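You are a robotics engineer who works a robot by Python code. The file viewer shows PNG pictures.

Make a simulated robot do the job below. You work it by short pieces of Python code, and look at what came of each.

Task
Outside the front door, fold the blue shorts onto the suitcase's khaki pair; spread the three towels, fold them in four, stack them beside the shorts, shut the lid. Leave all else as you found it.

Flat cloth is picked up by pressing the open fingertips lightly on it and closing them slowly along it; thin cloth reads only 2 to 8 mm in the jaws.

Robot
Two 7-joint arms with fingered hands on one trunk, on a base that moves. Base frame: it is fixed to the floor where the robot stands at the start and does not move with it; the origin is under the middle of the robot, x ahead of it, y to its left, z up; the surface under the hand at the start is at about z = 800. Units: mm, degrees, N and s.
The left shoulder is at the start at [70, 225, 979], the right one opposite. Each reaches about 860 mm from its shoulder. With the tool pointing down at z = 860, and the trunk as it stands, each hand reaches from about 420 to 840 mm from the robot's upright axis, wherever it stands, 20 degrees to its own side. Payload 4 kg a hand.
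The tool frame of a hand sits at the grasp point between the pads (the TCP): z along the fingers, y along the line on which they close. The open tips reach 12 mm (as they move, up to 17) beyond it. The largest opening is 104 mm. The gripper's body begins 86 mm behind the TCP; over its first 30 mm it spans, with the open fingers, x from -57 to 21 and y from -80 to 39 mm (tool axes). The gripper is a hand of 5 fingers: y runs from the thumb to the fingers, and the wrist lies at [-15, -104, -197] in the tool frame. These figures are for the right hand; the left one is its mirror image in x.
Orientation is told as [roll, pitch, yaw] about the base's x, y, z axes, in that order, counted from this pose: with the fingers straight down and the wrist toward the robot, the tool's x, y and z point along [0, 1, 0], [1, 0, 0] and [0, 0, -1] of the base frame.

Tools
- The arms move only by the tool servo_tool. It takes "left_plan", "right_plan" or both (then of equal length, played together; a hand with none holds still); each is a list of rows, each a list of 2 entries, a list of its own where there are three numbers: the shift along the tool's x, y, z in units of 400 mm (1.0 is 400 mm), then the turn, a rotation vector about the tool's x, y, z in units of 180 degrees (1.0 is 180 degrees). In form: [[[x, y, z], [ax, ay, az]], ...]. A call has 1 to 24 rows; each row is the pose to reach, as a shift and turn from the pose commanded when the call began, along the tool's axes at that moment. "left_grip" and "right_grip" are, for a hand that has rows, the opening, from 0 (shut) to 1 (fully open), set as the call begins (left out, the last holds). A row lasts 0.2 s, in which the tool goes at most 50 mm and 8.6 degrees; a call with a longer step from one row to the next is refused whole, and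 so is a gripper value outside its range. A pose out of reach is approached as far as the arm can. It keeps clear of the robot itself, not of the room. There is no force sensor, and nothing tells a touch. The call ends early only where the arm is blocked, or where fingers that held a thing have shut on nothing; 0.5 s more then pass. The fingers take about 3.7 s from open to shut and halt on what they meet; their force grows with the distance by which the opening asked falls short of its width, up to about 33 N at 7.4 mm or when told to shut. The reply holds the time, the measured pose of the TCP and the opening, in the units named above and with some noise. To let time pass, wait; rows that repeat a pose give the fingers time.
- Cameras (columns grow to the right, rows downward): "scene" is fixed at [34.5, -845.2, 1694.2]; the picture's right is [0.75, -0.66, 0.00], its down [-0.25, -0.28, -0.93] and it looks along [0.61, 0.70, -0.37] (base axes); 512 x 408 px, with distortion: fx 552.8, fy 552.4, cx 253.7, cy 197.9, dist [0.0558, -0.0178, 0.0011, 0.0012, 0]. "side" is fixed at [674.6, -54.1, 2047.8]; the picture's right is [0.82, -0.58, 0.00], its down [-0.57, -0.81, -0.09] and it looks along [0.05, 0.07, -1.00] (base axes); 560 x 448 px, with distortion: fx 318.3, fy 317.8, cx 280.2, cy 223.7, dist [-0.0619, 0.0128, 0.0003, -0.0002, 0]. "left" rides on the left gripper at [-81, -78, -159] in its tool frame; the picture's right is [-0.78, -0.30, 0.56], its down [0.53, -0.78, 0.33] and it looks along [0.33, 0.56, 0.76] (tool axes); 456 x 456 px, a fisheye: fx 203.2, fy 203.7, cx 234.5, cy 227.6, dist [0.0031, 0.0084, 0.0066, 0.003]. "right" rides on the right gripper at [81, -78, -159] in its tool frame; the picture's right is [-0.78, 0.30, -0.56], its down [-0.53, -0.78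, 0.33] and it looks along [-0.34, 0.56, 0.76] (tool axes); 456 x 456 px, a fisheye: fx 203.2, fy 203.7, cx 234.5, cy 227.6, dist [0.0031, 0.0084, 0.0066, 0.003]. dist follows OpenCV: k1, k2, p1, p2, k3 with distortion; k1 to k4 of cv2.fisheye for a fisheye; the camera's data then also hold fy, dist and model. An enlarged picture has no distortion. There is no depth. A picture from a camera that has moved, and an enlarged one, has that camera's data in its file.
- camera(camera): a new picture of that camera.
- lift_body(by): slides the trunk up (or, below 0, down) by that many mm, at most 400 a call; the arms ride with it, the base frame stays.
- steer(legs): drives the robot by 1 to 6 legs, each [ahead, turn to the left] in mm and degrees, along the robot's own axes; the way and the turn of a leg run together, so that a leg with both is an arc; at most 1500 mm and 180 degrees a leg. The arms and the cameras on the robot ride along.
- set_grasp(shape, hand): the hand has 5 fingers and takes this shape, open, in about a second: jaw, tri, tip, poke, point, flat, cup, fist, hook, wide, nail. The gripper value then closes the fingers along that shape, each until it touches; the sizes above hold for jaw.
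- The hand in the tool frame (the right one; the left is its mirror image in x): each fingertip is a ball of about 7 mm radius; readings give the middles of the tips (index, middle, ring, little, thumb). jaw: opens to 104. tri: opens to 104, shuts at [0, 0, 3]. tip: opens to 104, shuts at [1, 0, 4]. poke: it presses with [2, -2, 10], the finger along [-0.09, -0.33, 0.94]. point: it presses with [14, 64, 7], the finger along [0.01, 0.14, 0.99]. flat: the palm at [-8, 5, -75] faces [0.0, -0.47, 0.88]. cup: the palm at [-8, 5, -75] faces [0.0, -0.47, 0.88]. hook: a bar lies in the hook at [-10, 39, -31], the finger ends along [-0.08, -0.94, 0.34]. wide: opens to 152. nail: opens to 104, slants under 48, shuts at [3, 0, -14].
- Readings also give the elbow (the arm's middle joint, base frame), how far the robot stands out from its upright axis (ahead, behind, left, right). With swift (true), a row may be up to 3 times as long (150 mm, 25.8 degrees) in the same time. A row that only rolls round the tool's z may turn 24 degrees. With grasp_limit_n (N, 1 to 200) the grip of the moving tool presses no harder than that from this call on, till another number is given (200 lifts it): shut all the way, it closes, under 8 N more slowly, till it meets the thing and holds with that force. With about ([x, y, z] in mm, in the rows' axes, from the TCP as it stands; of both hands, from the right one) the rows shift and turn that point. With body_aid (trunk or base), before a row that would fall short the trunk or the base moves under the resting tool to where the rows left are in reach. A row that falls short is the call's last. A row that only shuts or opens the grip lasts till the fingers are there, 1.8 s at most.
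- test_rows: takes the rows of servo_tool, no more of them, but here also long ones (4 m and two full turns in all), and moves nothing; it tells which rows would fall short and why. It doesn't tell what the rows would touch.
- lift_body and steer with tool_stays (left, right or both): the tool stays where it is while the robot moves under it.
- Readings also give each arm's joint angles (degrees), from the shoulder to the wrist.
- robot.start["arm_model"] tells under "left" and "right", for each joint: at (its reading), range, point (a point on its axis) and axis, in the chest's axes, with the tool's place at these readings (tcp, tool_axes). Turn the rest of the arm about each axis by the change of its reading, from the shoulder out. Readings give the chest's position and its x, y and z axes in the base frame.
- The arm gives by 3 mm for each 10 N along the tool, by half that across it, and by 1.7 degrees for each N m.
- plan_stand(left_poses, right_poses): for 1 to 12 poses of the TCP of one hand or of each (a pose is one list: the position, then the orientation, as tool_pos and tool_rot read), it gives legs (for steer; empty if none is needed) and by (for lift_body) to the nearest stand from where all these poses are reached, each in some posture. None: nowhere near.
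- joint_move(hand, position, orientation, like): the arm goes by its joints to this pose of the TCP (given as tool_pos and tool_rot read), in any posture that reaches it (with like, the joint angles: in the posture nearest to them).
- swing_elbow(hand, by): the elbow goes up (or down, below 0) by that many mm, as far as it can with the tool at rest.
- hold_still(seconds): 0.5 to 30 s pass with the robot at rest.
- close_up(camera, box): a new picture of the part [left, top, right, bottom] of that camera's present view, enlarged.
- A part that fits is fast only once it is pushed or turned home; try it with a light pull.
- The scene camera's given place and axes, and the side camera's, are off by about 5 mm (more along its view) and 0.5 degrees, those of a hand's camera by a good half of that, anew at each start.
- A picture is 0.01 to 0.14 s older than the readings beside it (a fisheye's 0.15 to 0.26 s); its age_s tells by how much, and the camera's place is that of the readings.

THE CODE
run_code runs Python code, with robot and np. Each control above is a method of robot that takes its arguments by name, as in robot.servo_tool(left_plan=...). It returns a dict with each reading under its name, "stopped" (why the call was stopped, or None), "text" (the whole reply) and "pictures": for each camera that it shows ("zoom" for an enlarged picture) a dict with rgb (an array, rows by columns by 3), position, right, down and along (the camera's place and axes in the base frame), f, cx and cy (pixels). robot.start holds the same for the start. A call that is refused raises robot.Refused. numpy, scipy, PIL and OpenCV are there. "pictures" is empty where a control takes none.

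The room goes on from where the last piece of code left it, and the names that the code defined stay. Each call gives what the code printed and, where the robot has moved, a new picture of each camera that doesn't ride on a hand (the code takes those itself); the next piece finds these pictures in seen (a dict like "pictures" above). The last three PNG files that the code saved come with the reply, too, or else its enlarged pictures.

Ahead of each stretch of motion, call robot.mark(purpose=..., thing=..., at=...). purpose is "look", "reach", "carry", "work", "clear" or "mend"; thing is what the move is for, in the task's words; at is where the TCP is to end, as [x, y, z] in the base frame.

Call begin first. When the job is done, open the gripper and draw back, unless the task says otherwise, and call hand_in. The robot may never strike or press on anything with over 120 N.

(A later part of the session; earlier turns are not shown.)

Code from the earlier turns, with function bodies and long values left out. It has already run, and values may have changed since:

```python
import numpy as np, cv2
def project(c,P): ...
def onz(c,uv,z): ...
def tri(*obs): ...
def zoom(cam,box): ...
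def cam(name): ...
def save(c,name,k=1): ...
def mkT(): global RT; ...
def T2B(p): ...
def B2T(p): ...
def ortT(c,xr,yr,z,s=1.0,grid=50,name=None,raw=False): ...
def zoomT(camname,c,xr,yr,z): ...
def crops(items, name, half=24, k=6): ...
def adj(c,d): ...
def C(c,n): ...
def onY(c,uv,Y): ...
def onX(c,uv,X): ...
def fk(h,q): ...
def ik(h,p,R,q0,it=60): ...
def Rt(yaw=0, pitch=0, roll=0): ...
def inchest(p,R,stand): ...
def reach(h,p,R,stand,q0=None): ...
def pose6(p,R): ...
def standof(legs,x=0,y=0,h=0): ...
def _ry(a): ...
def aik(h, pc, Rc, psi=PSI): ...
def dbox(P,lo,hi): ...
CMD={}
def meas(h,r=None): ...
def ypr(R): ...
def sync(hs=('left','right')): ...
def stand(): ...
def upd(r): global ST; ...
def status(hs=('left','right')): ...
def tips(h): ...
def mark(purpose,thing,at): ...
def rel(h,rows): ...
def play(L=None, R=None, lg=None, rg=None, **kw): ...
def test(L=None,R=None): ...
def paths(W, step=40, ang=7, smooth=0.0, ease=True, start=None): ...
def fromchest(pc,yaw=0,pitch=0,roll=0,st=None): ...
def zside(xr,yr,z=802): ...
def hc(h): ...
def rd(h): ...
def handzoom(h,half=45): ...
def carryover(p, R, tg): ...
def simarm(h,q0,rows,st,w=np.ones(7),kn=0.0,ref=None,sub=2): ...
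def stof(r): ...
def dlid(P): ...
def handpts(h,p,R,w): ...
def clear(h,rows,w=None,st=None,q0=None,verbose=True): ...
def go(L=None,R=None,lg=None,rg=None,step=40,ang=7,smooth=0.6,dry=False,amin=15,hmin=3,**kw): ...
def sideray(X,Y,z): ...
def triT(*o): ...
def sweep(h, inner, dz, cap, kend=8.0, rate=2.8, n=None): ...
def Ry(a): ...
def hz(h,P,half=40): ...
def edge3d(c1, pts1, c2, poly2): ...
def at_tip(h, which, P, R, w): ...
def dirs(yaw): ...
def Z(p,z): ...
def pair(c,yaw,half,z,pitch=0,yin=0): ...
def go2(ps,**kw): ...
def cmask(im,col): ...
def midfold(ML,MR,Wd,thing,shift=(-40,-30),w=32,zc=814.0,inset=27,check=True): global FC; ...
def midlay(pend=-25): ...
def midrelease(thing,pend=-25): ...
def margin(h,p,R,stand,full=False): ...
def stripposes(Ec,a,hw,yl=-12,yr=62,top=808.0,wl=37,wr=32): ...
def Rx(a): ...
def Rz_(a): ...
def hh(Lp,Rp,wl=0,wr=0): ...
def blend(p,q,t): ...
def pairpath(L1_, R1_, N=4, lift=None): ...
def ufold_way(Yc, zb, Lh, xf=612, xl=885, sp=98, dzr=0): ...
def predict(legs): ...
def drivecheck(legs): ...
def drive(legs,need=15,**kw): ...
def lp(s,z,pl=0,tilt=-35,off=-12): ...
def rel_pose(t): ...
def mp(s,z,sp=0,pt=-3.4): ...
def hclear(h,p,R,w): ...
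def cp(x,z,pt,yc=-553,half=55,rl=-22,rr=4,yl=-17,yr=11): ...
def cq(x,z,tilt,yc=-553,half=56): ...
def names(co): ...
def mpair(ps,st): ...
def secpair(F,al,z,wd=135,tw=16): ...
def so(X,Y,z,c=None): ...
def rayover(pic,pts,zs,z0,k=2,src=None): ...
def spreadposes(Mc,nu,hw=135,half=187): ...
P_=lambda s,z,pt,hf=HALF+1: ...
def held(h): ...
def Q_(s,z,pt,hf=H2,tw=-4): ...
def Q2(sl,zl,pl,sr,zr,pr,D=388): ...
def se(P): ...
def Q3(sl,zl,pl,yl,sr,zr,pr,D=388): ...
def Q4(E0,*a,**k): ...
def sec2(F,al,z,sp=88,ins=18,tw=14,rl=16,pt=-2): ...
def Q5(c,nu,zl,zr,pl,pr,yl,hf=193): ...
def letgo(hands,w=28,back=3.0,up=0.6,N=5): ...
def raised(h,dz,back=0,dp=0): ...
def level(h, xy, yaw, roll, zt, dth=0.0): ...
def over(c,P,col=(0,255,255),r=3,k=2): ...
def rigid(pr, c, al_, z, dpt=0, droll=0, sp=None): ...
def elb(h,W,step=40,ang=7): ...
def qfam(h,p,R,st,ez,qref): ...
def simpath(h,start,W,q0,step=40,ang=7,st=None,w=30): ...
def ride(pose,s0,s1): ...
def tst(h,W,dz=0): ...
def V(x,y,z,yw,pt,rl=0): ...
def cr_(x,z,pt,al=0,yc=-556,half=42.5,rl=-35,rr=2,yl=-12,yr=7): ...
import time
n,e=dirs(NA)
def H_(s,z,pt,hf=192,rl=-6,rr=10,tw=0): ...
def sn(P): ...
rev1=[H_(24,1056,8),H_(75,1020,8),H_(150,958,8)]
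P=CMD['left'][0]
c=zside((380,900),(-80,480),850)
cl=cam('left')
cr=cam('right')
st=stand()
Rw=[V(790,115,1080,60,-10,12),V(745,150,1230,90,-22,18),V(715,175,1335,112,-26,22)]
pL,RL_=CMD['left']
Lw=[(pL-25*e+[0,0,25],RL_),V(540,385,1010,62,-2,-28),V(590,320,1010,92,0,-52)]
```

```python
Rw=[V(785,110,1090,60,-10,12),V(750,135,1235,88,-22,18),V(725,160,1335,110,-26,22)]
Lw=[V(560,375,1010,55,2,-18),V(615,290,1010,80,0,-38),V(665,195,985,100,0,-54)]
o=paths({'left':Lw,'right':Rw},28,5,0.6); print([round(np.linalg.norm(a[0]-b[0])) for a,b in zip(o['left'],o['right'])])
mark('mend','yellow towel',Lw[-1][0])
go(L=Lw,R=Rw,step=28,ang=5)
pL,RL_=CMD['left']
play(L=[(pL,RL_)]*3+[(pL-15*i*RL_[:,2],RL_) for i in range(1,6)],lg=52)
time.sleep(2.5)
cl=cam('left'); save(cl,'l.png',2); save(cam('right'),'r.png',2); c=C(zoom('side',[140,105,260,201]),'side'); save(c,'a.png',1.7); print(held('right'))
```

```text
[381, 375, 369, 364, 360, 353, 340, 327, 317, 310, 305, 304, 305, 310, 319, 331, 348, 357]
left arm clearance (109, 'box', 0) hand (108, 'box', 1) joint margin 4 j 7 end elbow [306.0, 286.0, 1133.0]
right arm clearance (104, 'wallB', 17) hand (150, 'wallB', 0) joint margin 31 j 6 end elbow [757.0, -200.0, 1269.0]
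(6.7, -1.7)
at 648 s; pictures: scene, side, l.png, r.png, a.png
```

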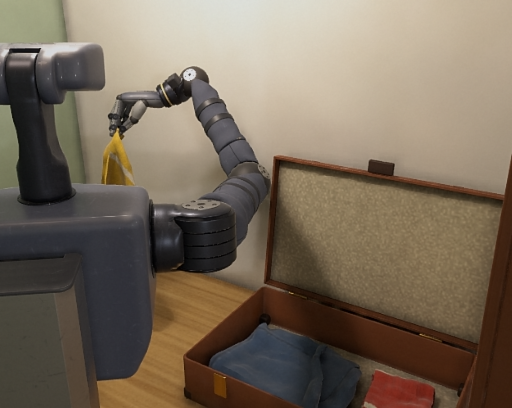

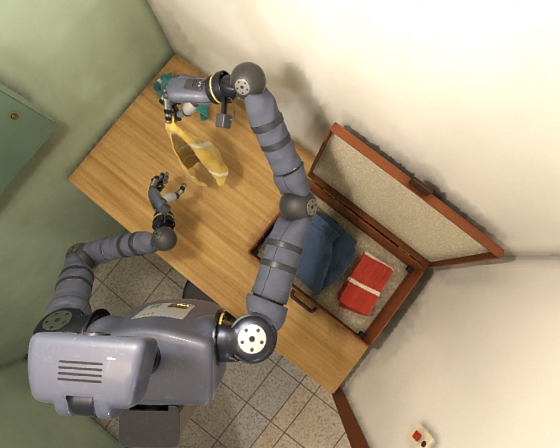

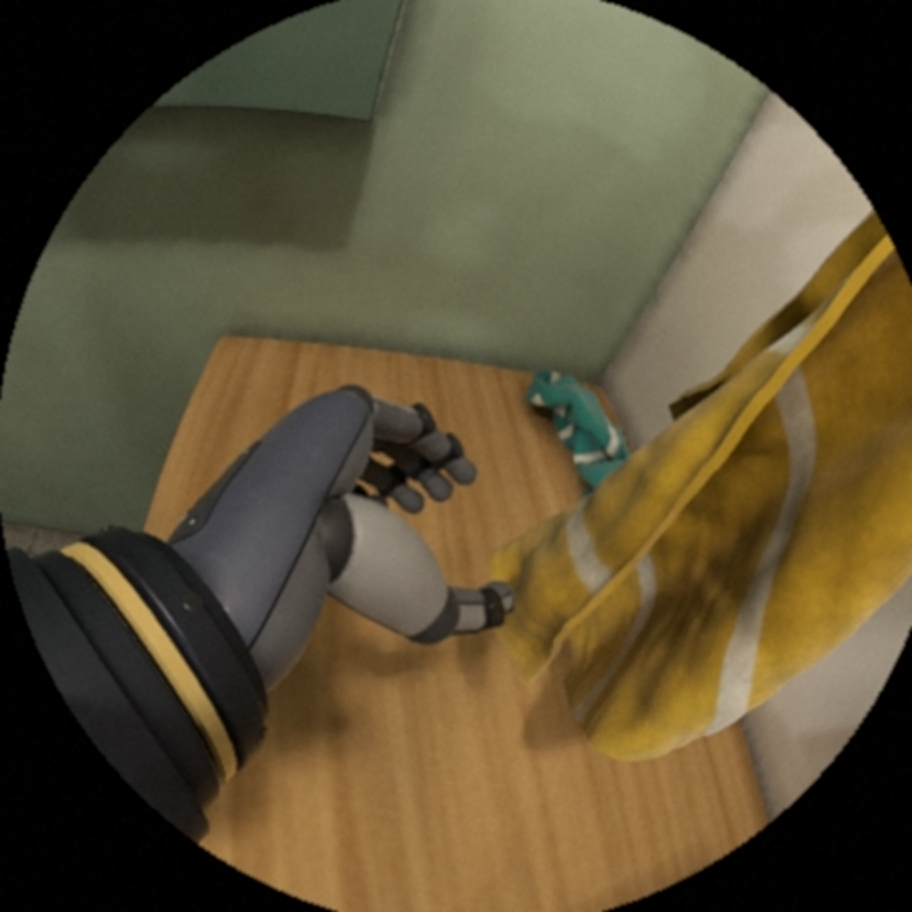

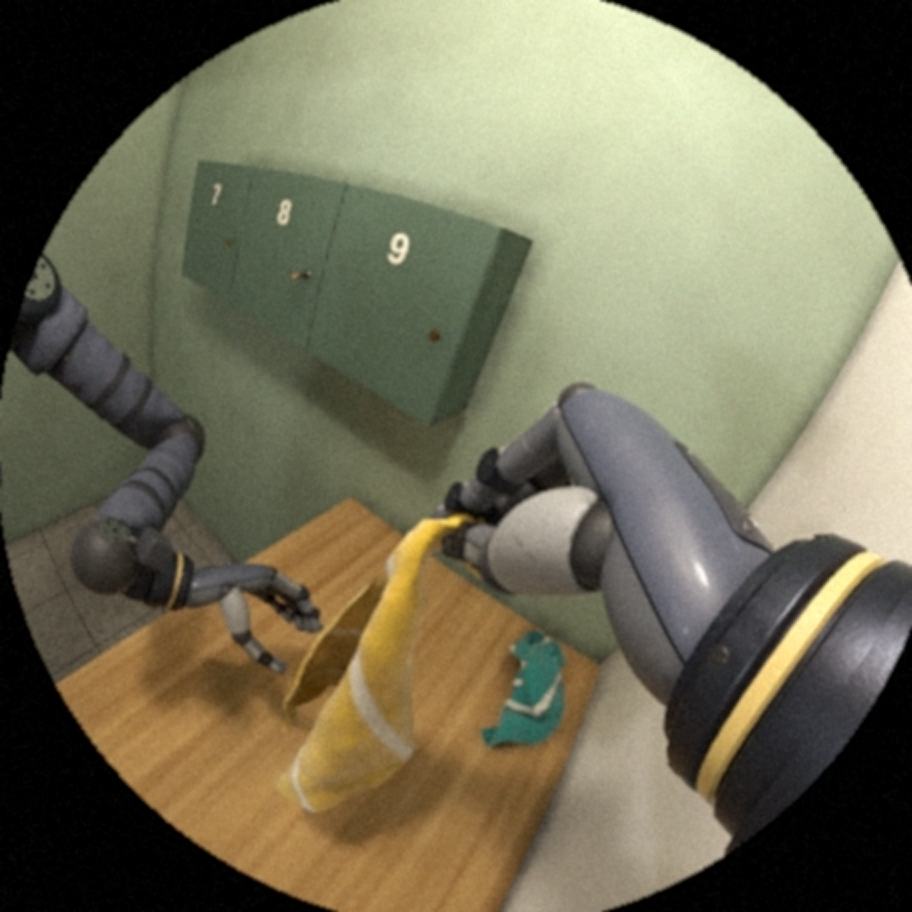

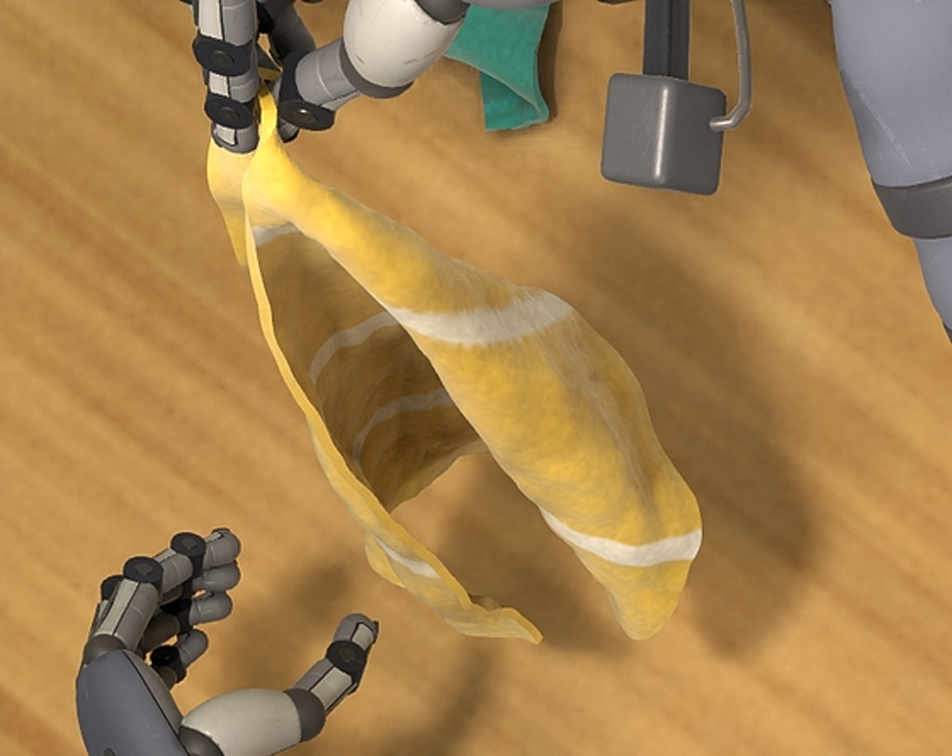

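```python
zl=zoom('left',[220,250,330,360]); zr=zoom('right',[115,290,205,380]); c=C(zoom('side',[175,160,225,200]),'side')
save(zl,'l.png',1.6); save(zr,'r.png',1.4); save(c,'a.png',1.4)
save(zoom('right',[200,225,270,295]),'b.png',1.2); print(rd('right'))
```

```text
r cmdz 1335.0 err [-0.3, 1.3, -0.9] rot [0.2, -0.1, 0.4] w 0.0 tipz [5.4, 5.4, 0.8, -11.5, 2.3] tipy [4.8, 5.0, -1.7]
at 648 s; pictures: r.png, a.png, b.png
```

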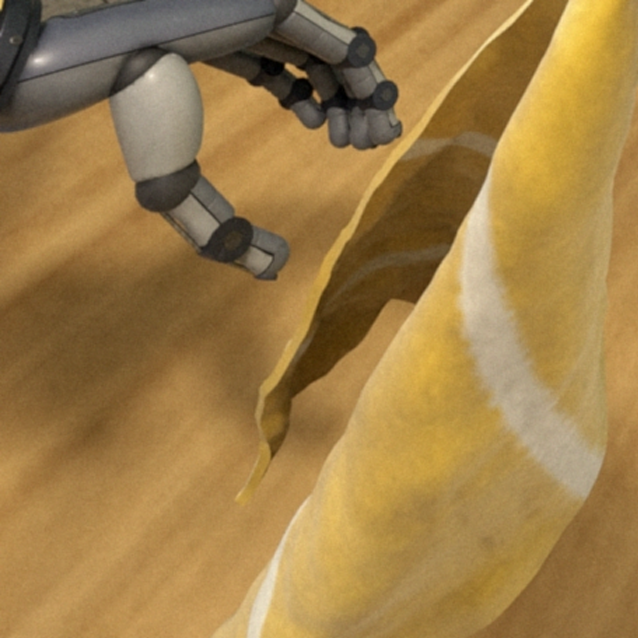

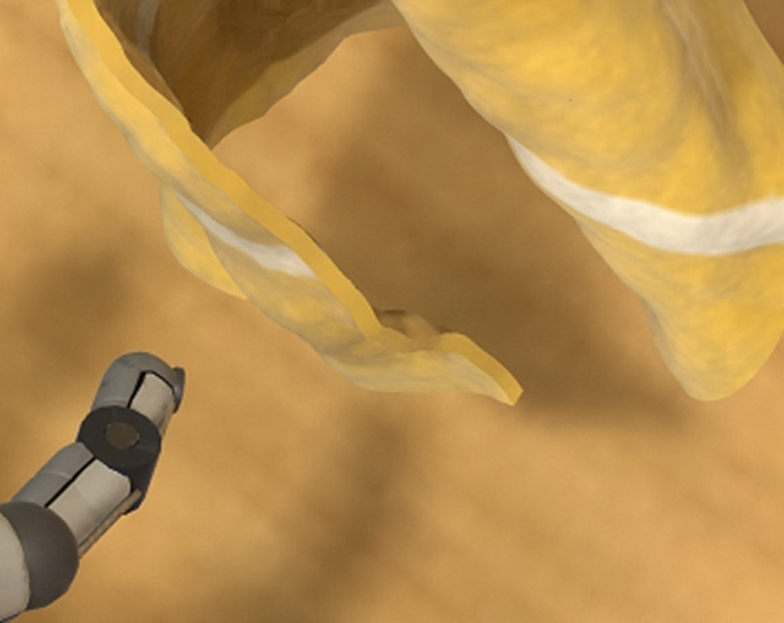

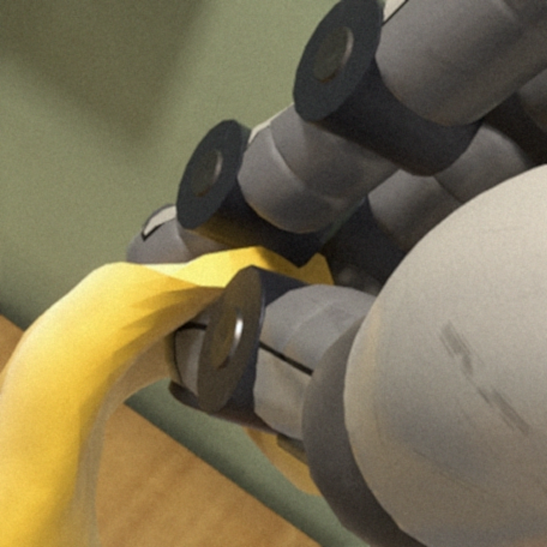

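```python
Ac=triT((zr,(240/1.4,503/1.4)),(c,(518/1.4,398/1.4)),(cl,(530/2,683/2))); print('A',Ac)
print('kink',triT((zr,(262/1.4,395/1.4)),(c,(375/1.4,335/1.4)),(cl,(566/2,632/2))))
print('stripe',triT((c,(315/1.4,272/1.4)),(cl,(603/2,590/2))))
print('stripe in',triT((c,(190/1.4,208/1.4)),(cl,(575/2,525/2))))
print('short bend',triT((c,(175/1.4,250/1.4)),(cl,(492/2,553/2))))
for uv in ((430,392),(365,388),(320,350),(245,298)): print(uv,B2T(onz(c,(uv[0]/1.4,uv[1]/1.4),Ac[0][2]-10)).round())
save(zl,'l.png',1.8)
```

```text
A (array([659.9, 112.5, 946.1]), array([6.9, 2.9, 5.6]))
kink (array([ 650.1,  125.7, 1014.3]), array([6.9, 2. , 7.5]))
stripe (array([ 653.9,  137.8, 1045.5]), array([4.9, 4.9]))
stripe in (array([ 646.2,  166.8, 1050.9]), array([6.7, 6.7]))
short bend (array([638.2, 193.1, 973.3]), array([5.7, 5.7]))
(430, 392) [651. 134. 936.]
(365, 388) [643. 146. 936.]
(320, 350) [643. 160. 936.]
(245, 298) [641. 182. 936.]
at 648 s; pictures: l.png
```

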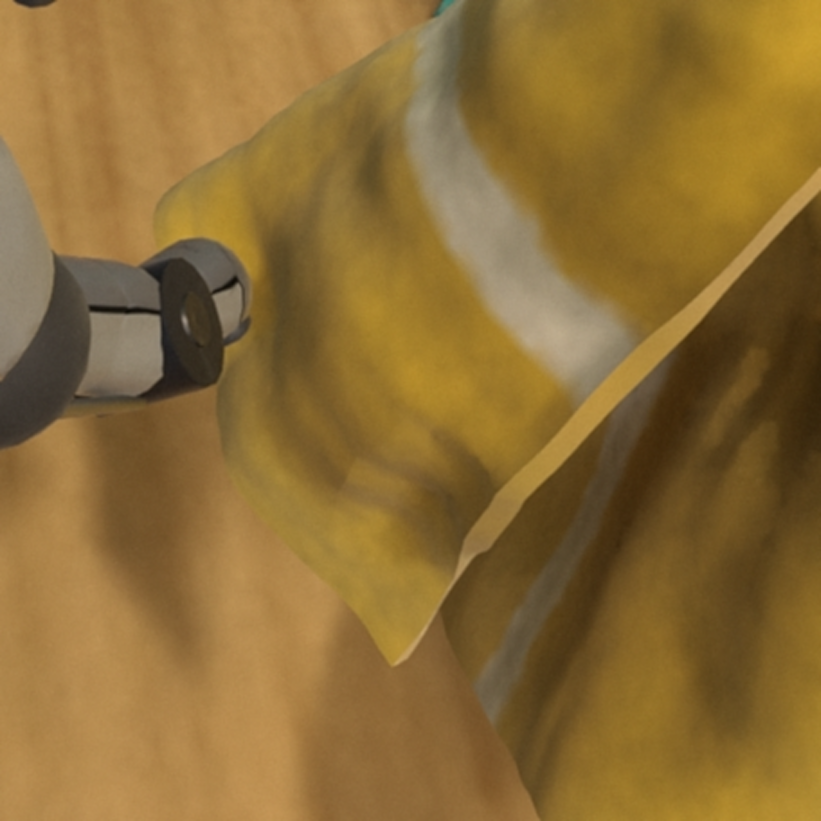

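```python
Rp=V(735,150,1355,35,-24,24); print(margin('right',*Rp,st,True))
go(R=[Rp],step=20,ang=5)
time.sleep(3.0)
cl=cam('left'); save(cl,'l.png',2); save(cam('right'),'r.png',2); c=C(zoom('side',[140,120,240,200]),'side'); save(c,'a.png',1.7); print(held('right'))
```

```text
(32.5, {'q': [95.0, 36.0, -64.0, 111.0, 50.0, -80.0, 80.0], 'psi': 75, 'ok': [10.0, 145.0], 'E': [774.0, -273.0, 1333.0], 'd': 394, 'cm': 167, 'rm': 171})
right arm clearance (109, 'wallB', 0) hand (162, 'wallB', 0) joint margin 30 j 6 end elbow [773.0, -252.0, 1301.0]
(7.9, -2.0)
at 652 s; pictures: scene, side, l.png, r.png, a.png
```

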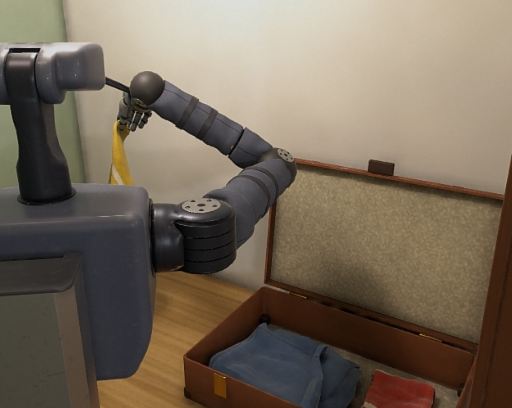

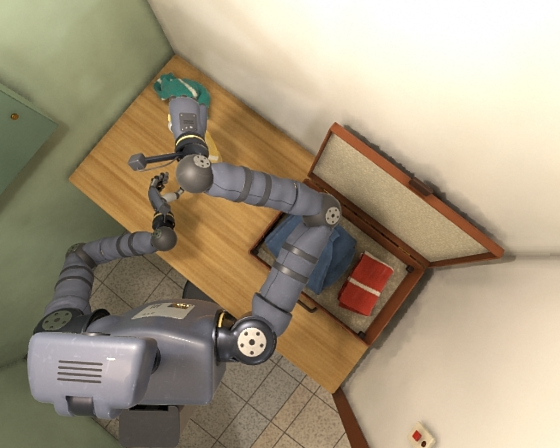

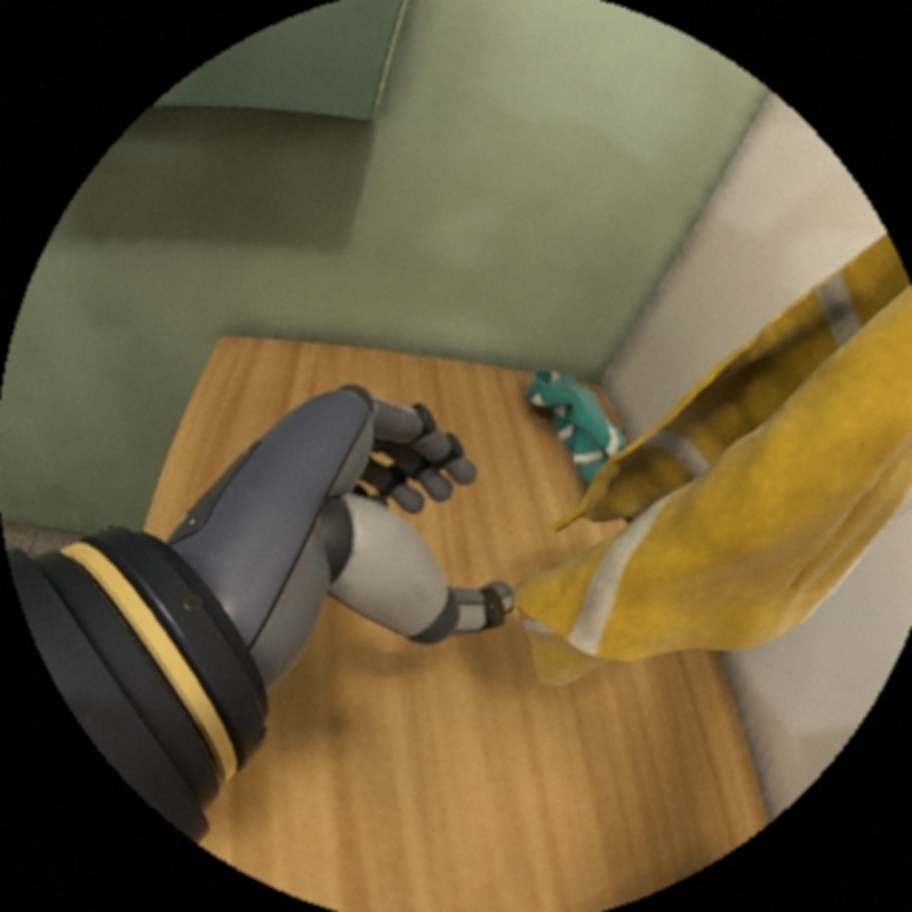

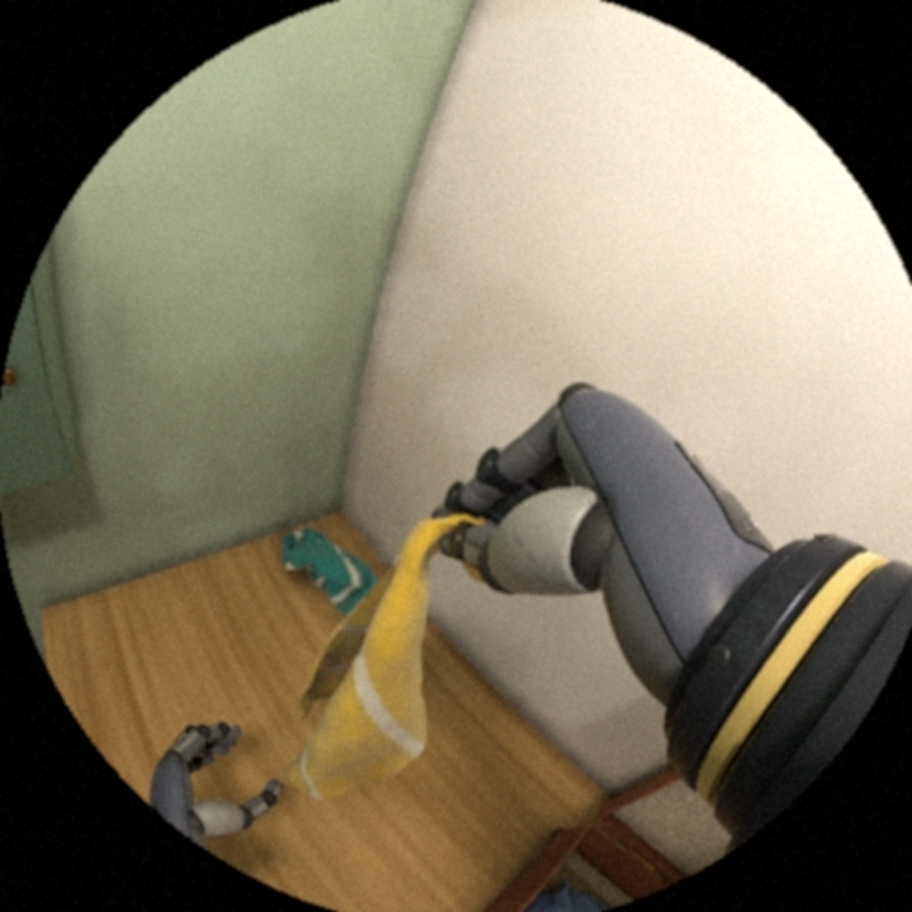

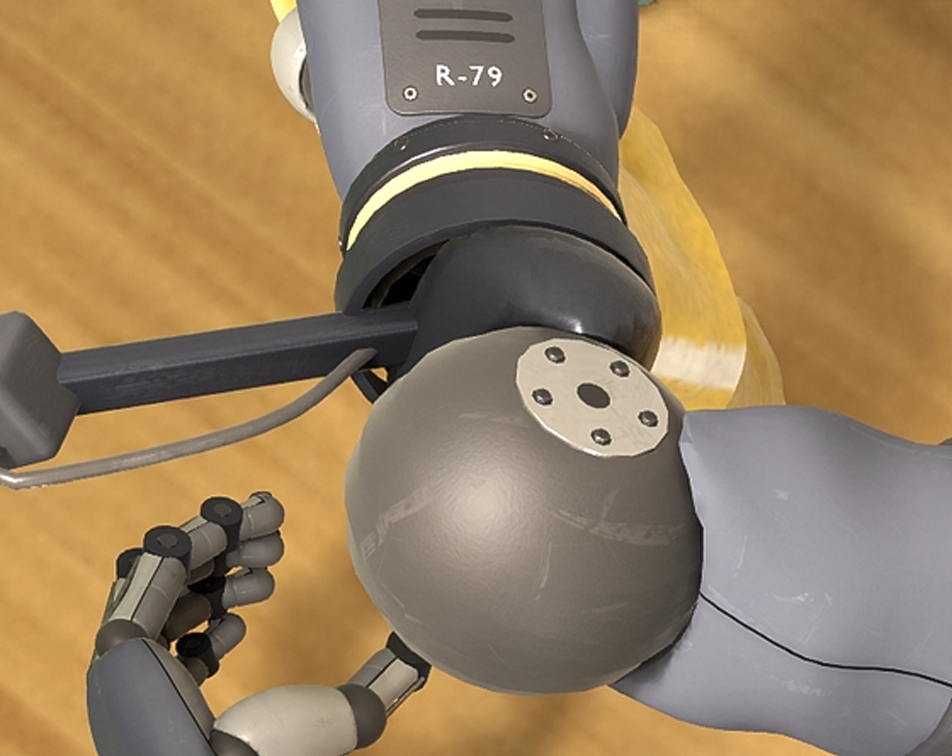

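```python
zl=zoom('left',[245,205,345,305]); zr=zoom('right',[125,320,185,380]); save(zl,'l.png',1.6); save(zr,'r.png',1.6)
cr=cam('right'); cl=cam('left')
Ac=triT((cl,(557/2,529/2)),(cr,(303/2,716/2))); print(Ac)
print('flute tip',triT((cl,(513/2,590/2)),(cr,(292/2,775/2))))
```

```text
(array([680.6, 212.2, 986.4]), array([2.6, 2.6]))
flute tip (array([ 628.6,  157.7, 1010.5]), array([1.9, 1.9]))
at 652 s; pictures: l.png, r.png
```

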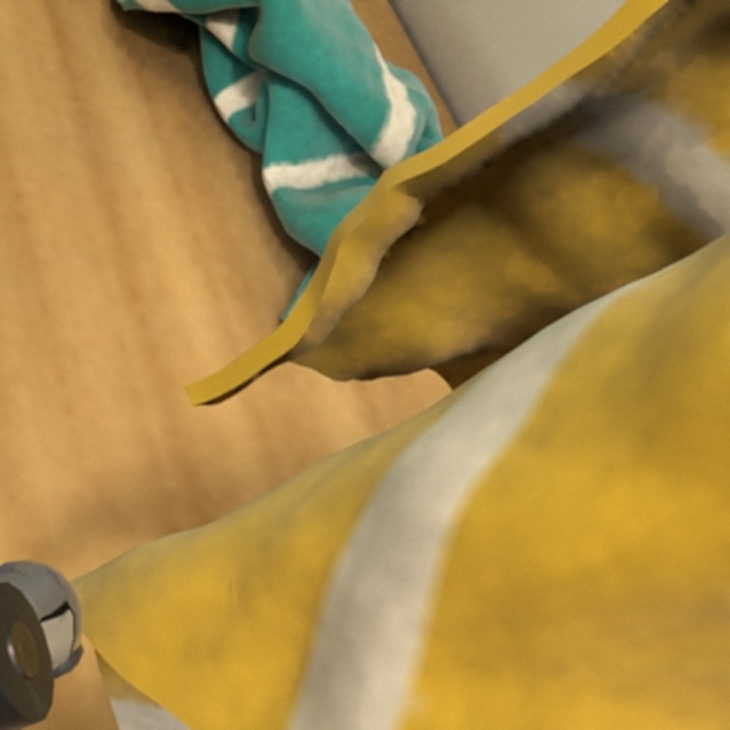

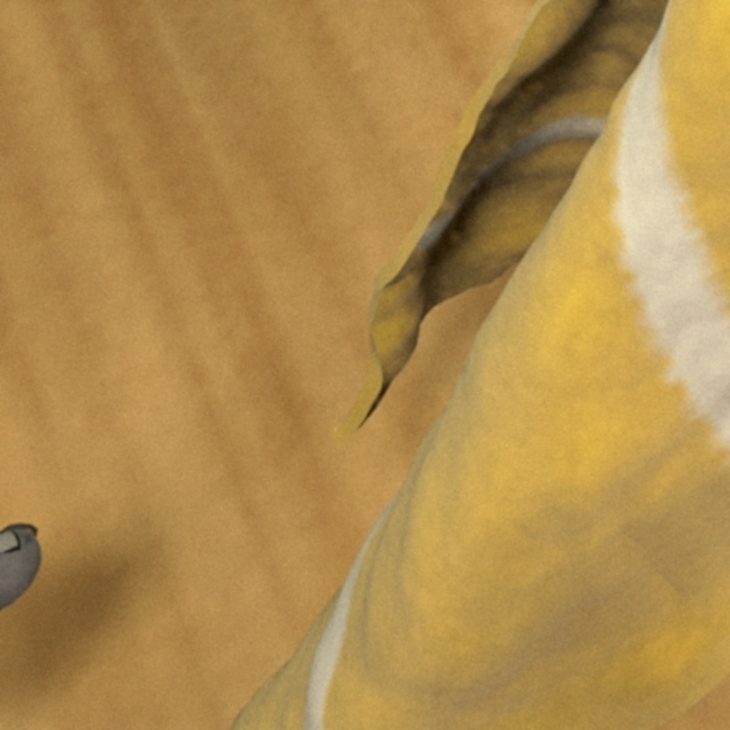

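```python
pts=[triT((zl,(a[0]/1.6,a[1]/1.6)),(zr,(b[0]/1.6,b[1]/1.6))) for a,b in (((190,397),(340,436)),((295,335),(378,378)),((390,182),(380,285)),((545,112),(425,235)))]
for p_ in pts: print(p_)
A_=pts[0][0]; up_=(pts[2][0]-A_); up_/=np.linalg.norm(up_)
P=A_+24*up_+20*dirs(28)[0]; Lg_=Rt(84,0,-56); T_=P-3*Lg_[:,2]+2*Lg_[:,1]; print(P.round(),T_.round())
Lw=[(T_-48*Lg_[:,2]+4*Lg_[:,1],Lg_),(T_,Lg_)]
print([round(margin('left',*w,st)) for w in Lw])
mark('reach','yellow towel',T_)
go(L=Lw,lg=46,step=[20,12],ang=5)
time.sleep(1.0)
save(zoom('left',[160,190,320,350]),'a.png',1.5); save(zoom('right',[105,310,195,400]),'b.png',1.5)
```

```text
(array([669.7, 206.3, 994.7]), array([1.9, 1.9]))
(array([ 678.8,  205.6, 1020.4]), array([2.1, 2.1]))
(array([ 681.7,  215.2, 1054.5]), array([1.8, 1.8]))
(array([ 690.3,  209.9, 1081.2]), array([2.7, 2.7]))
[ 692.  219. 1018.] [ 690.  221. 1020.]
[25, 34]
left arm clearance (194, 'box', 3) hand (197, 'table', 8) joint margin 15 j 6 end elbow [234.0, 277.0, 1081.0]
at 655 s; pictures: scene, side, a.png, b.png
```

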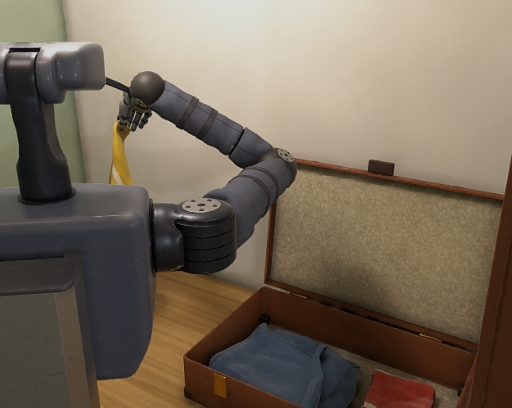

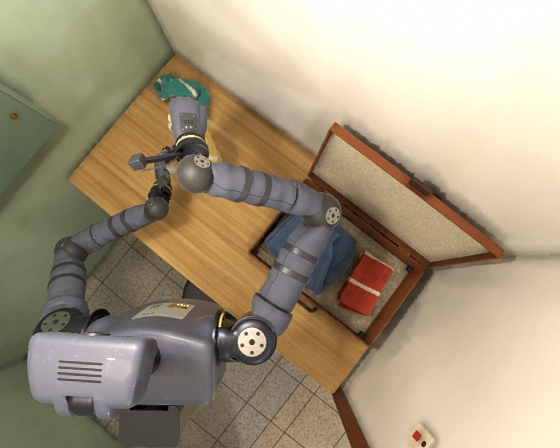

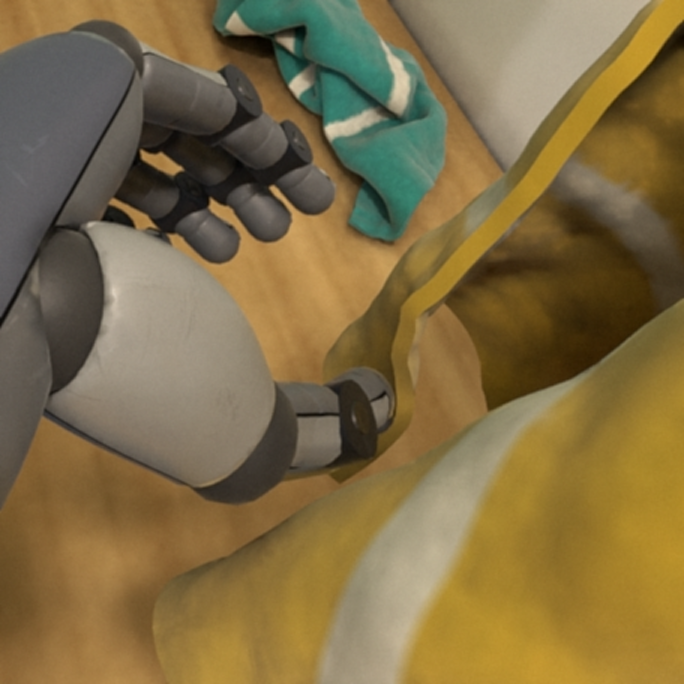

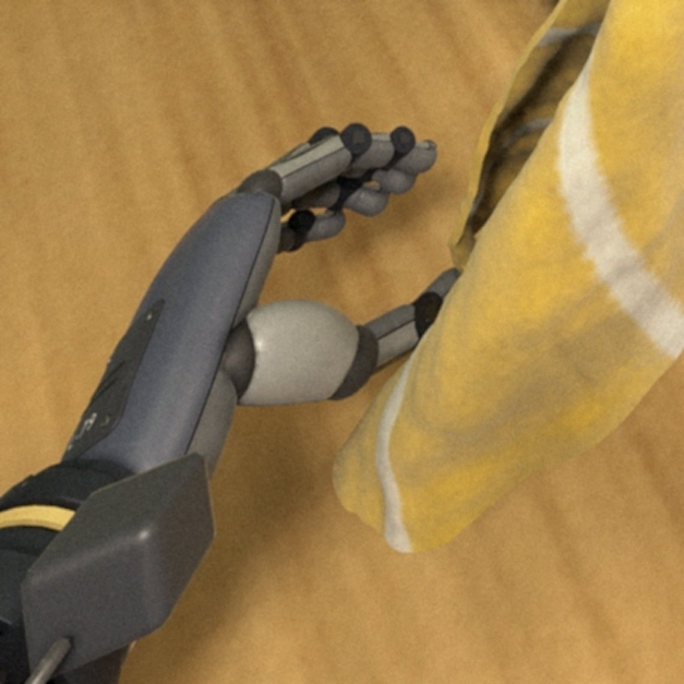

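```python
mark('mend','yellow towel',T_)
pre=T_-42*Lg_[:,2]-4*Lg_[:,1]
go(L=[(T_-36*Lg_[:,2]+3*Lg_[:,1],Lg_),(pre,Lg_)],lg=60,step=[12,6],ang=5)
time.sleep(3.0)
zl=zoom('left',[190,190,330,330]); zr=zoom('right',[115,315,185,385]); save(zl,'a.png',1.6); save(zr,'b.png',1.6)
```

```text
left arm clearance (199, 'box', 5) hand (200, 'table', 0) joint margin 25 j 4 end elbow [208.0, 288.0, 1086.0]
at 659 s; pictures: scene, side, a.png, b.png
```

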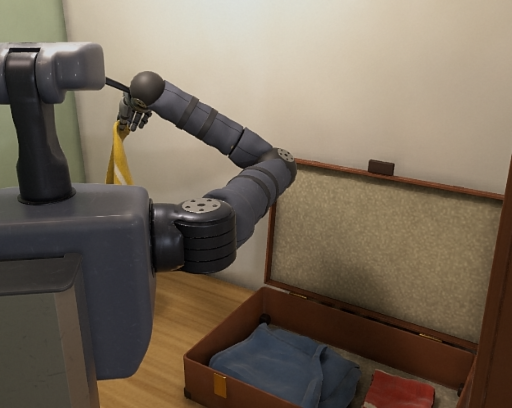

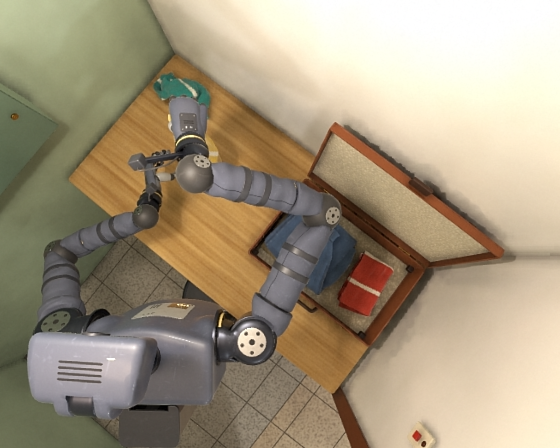

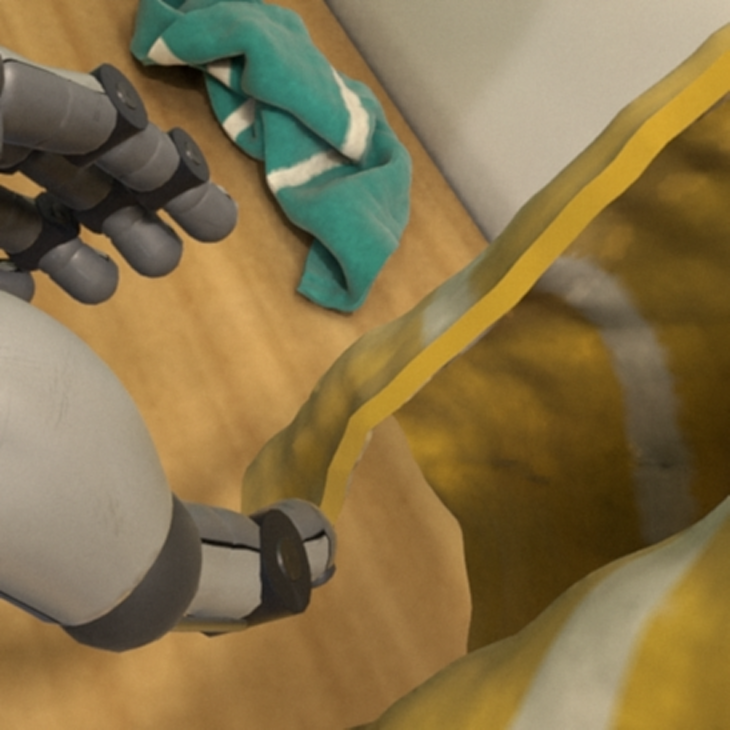

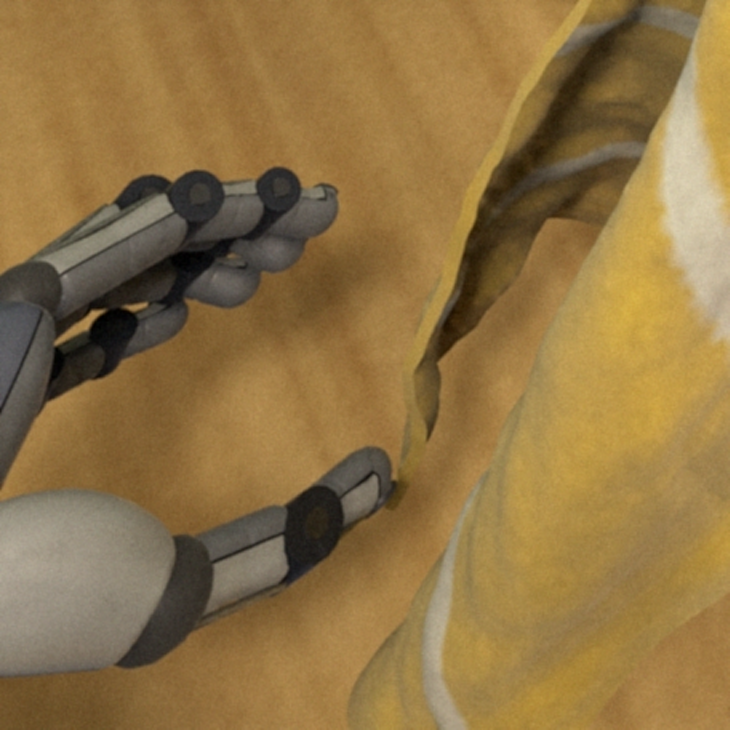

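```python
pl,Rl=meas('left')
for nm,a,b in (('kink2',(360,425),(412,368)),('stripe',(468,325),(452,292)),('short bend',(245,480),(442,358)),('short far',(393,418),(548,218))):
    r=triT((zl,(a[0]/1.6,a[1]/1.6)),(zr,(b[0]/1.6,b[1]/1.6))); print(nm,r,((r[0]-pl)@Rl).round())
for z in (965,980,995): 
    P=B2T(onz(zr,(392/1.6,505/1.6),z)); print(P.round(),((P-pl)@Rl).round(), (project(zl,T2B(P))*1.6).round())
print(tips('left').round(), (project(zr,T2B(tips('left')))*1.6).round())
```

```text
kink2 (array([ 666. ,  195. , 1057.1]), array([0.6, 0.6])) [-19. -25.   3.]
stripe (array([ 677.8,  198.5, 1083.8]), array([0.5, 0.5])) [-48. -20.  -2.]
short bend (array([686.3, 215.7, 969.7]), array([0.8, 0.8])) [43. -2. 67.]
short far (array([729.1, 221.4, 990.4]), array([7.8, 7.8])) [ 3.  8. 90.]
[659. 189. 965.] [ 60. -31.  50.] [191. 610.]
[658. 186. 980.] [ 49. -35.  40.] [211. 607.]
[657. 182. 995.] [ 37. -38.  31.] [232. 603.]
[[ 666.  256. 1046.]
 [ 657.  259. 1031.]
 [ 645.  261. 1019.]
 [ 626.  264. 1014.]
 [ 653.  184. 1041.]] [[333. 203.]
 [301. 233.]
 [259. 268.]
 [189. 306.]
 [381. 463.]]
at 659 s; pictures: none, as the robot has not moved
```

```python
print('flute tip',[B2T(onz(zr,(350/1.6,712/1.6),z)).round() for z in (990,1010,1030)])
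Lg_=Rt(98,0,-56); P=np.array([675,204,1008.]); T_=P-3*Lg_[:,2]-5*Lg_[:,1]
go(L=[(T_-46*Lg_[:,2],Lg_),(T_-20*Lg_[:,2],Lg_),(T_,Lg_)],step=[12,10,10],ang=4,smooth=0.3)
time.sleep(1.5)
zl=zoom('left',[160,190,320,350]); zr=zoom('right',[105,315,195,405]); save(zl,'a.png',1.5); save(zr,'b.png',1.5)
```

```text
flute tip [array([632., 147., 990.]), array([ 631.,  144., 1010.]), array([ 630.,  141., 1030.])]
left arm clearance (203, 'box', 0) hand (187, 'table', 9) joint margin 18 j 6 end elbow [261.0, 238.0, 1054.0]
at 663 s; pictures: scene, side, a.png, b.png
```

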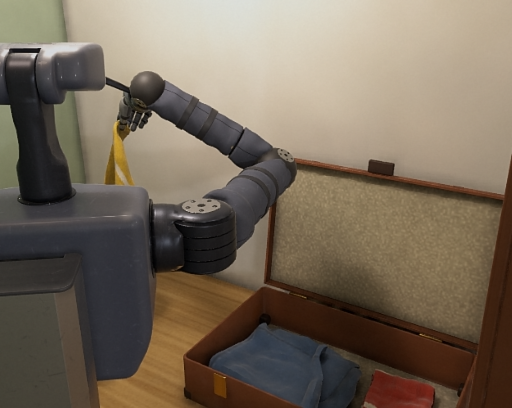

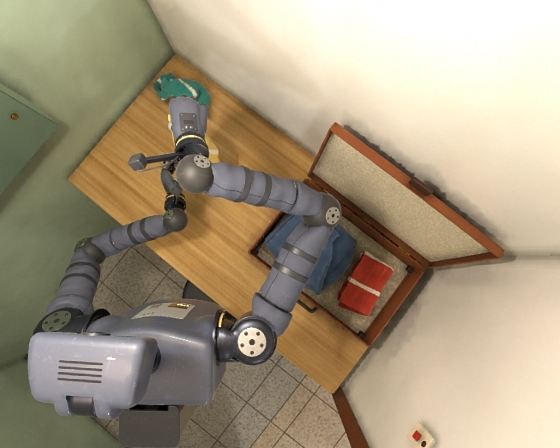

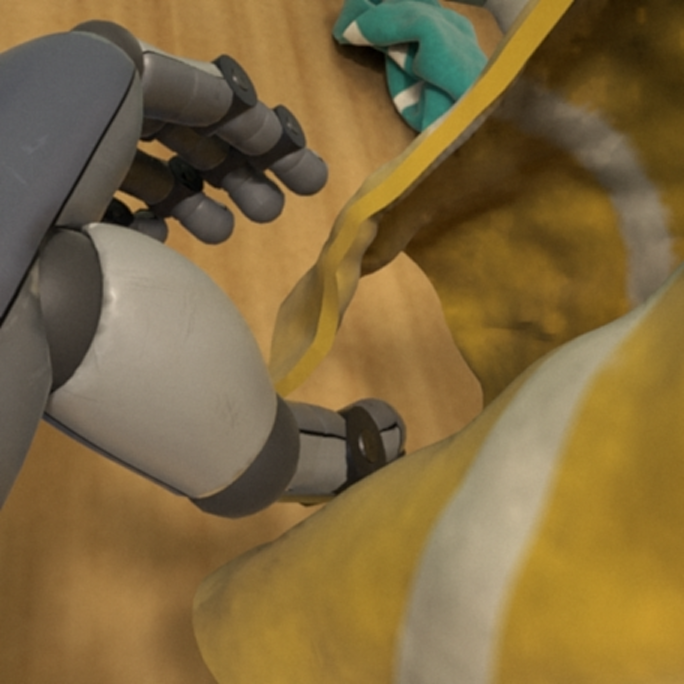

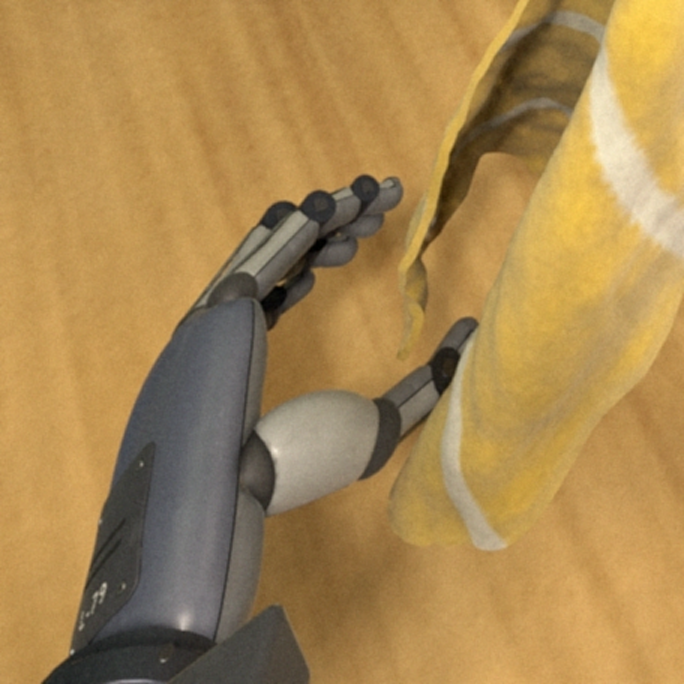

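```python
mark('work','yellow towel',T_)
play(L=[CMD['left']]*5,lg=0); print(held('left'),held('right'))
save(zoom('left',[160,190,320,350]),'a.png',1.2)
if held('left')[0]>6:
    hang=H_(235,1112,-18,186,rl=-10)
    Lw=[V(655,310,1050,70,-6,-36),hang[0]]; Rw=[V(795,150,1260,38,-22,18),hang[1]]
    o=paths({'left':Lw,'right':Rw},24,5,0.6); print([round(np.linalg.norm(a[0]-b[0])) for a,b in zip(o['left'],o['right'])])
    mark('work','yellow towel',hang[1][0])
    go(L=Lw,R=Rw,step=24,ang=5); time.sleep(2)
    print(held('left'),held('right'))
    cl=cam('left'); cr=cam('right'); save(cl,'l.png',2); save(cr,'r.png',2)
```

```text
(10.3, -7.3) (7.9, -2.0)
[347, 334, 323, 314, 307, 302, 299, 297, 296, 299, 305, 315, 328, 344, 362, 372]
left arm clearance (99, 'box', 15) hand (66, 'box', 15) joint margin 24 j 6 end elbow [158.0, 364.0, 1238.0]
right arm clearance (152, 'lid', 12) hand (107, 'wallB', 15) joint margin 31 j 6 end elbow [765.0, -287.0, 1209.0]
(7.6, -4.6) (7.9, -2.0)
at 672 s; pictures: scene, side, a.png, l.png, r.png
```

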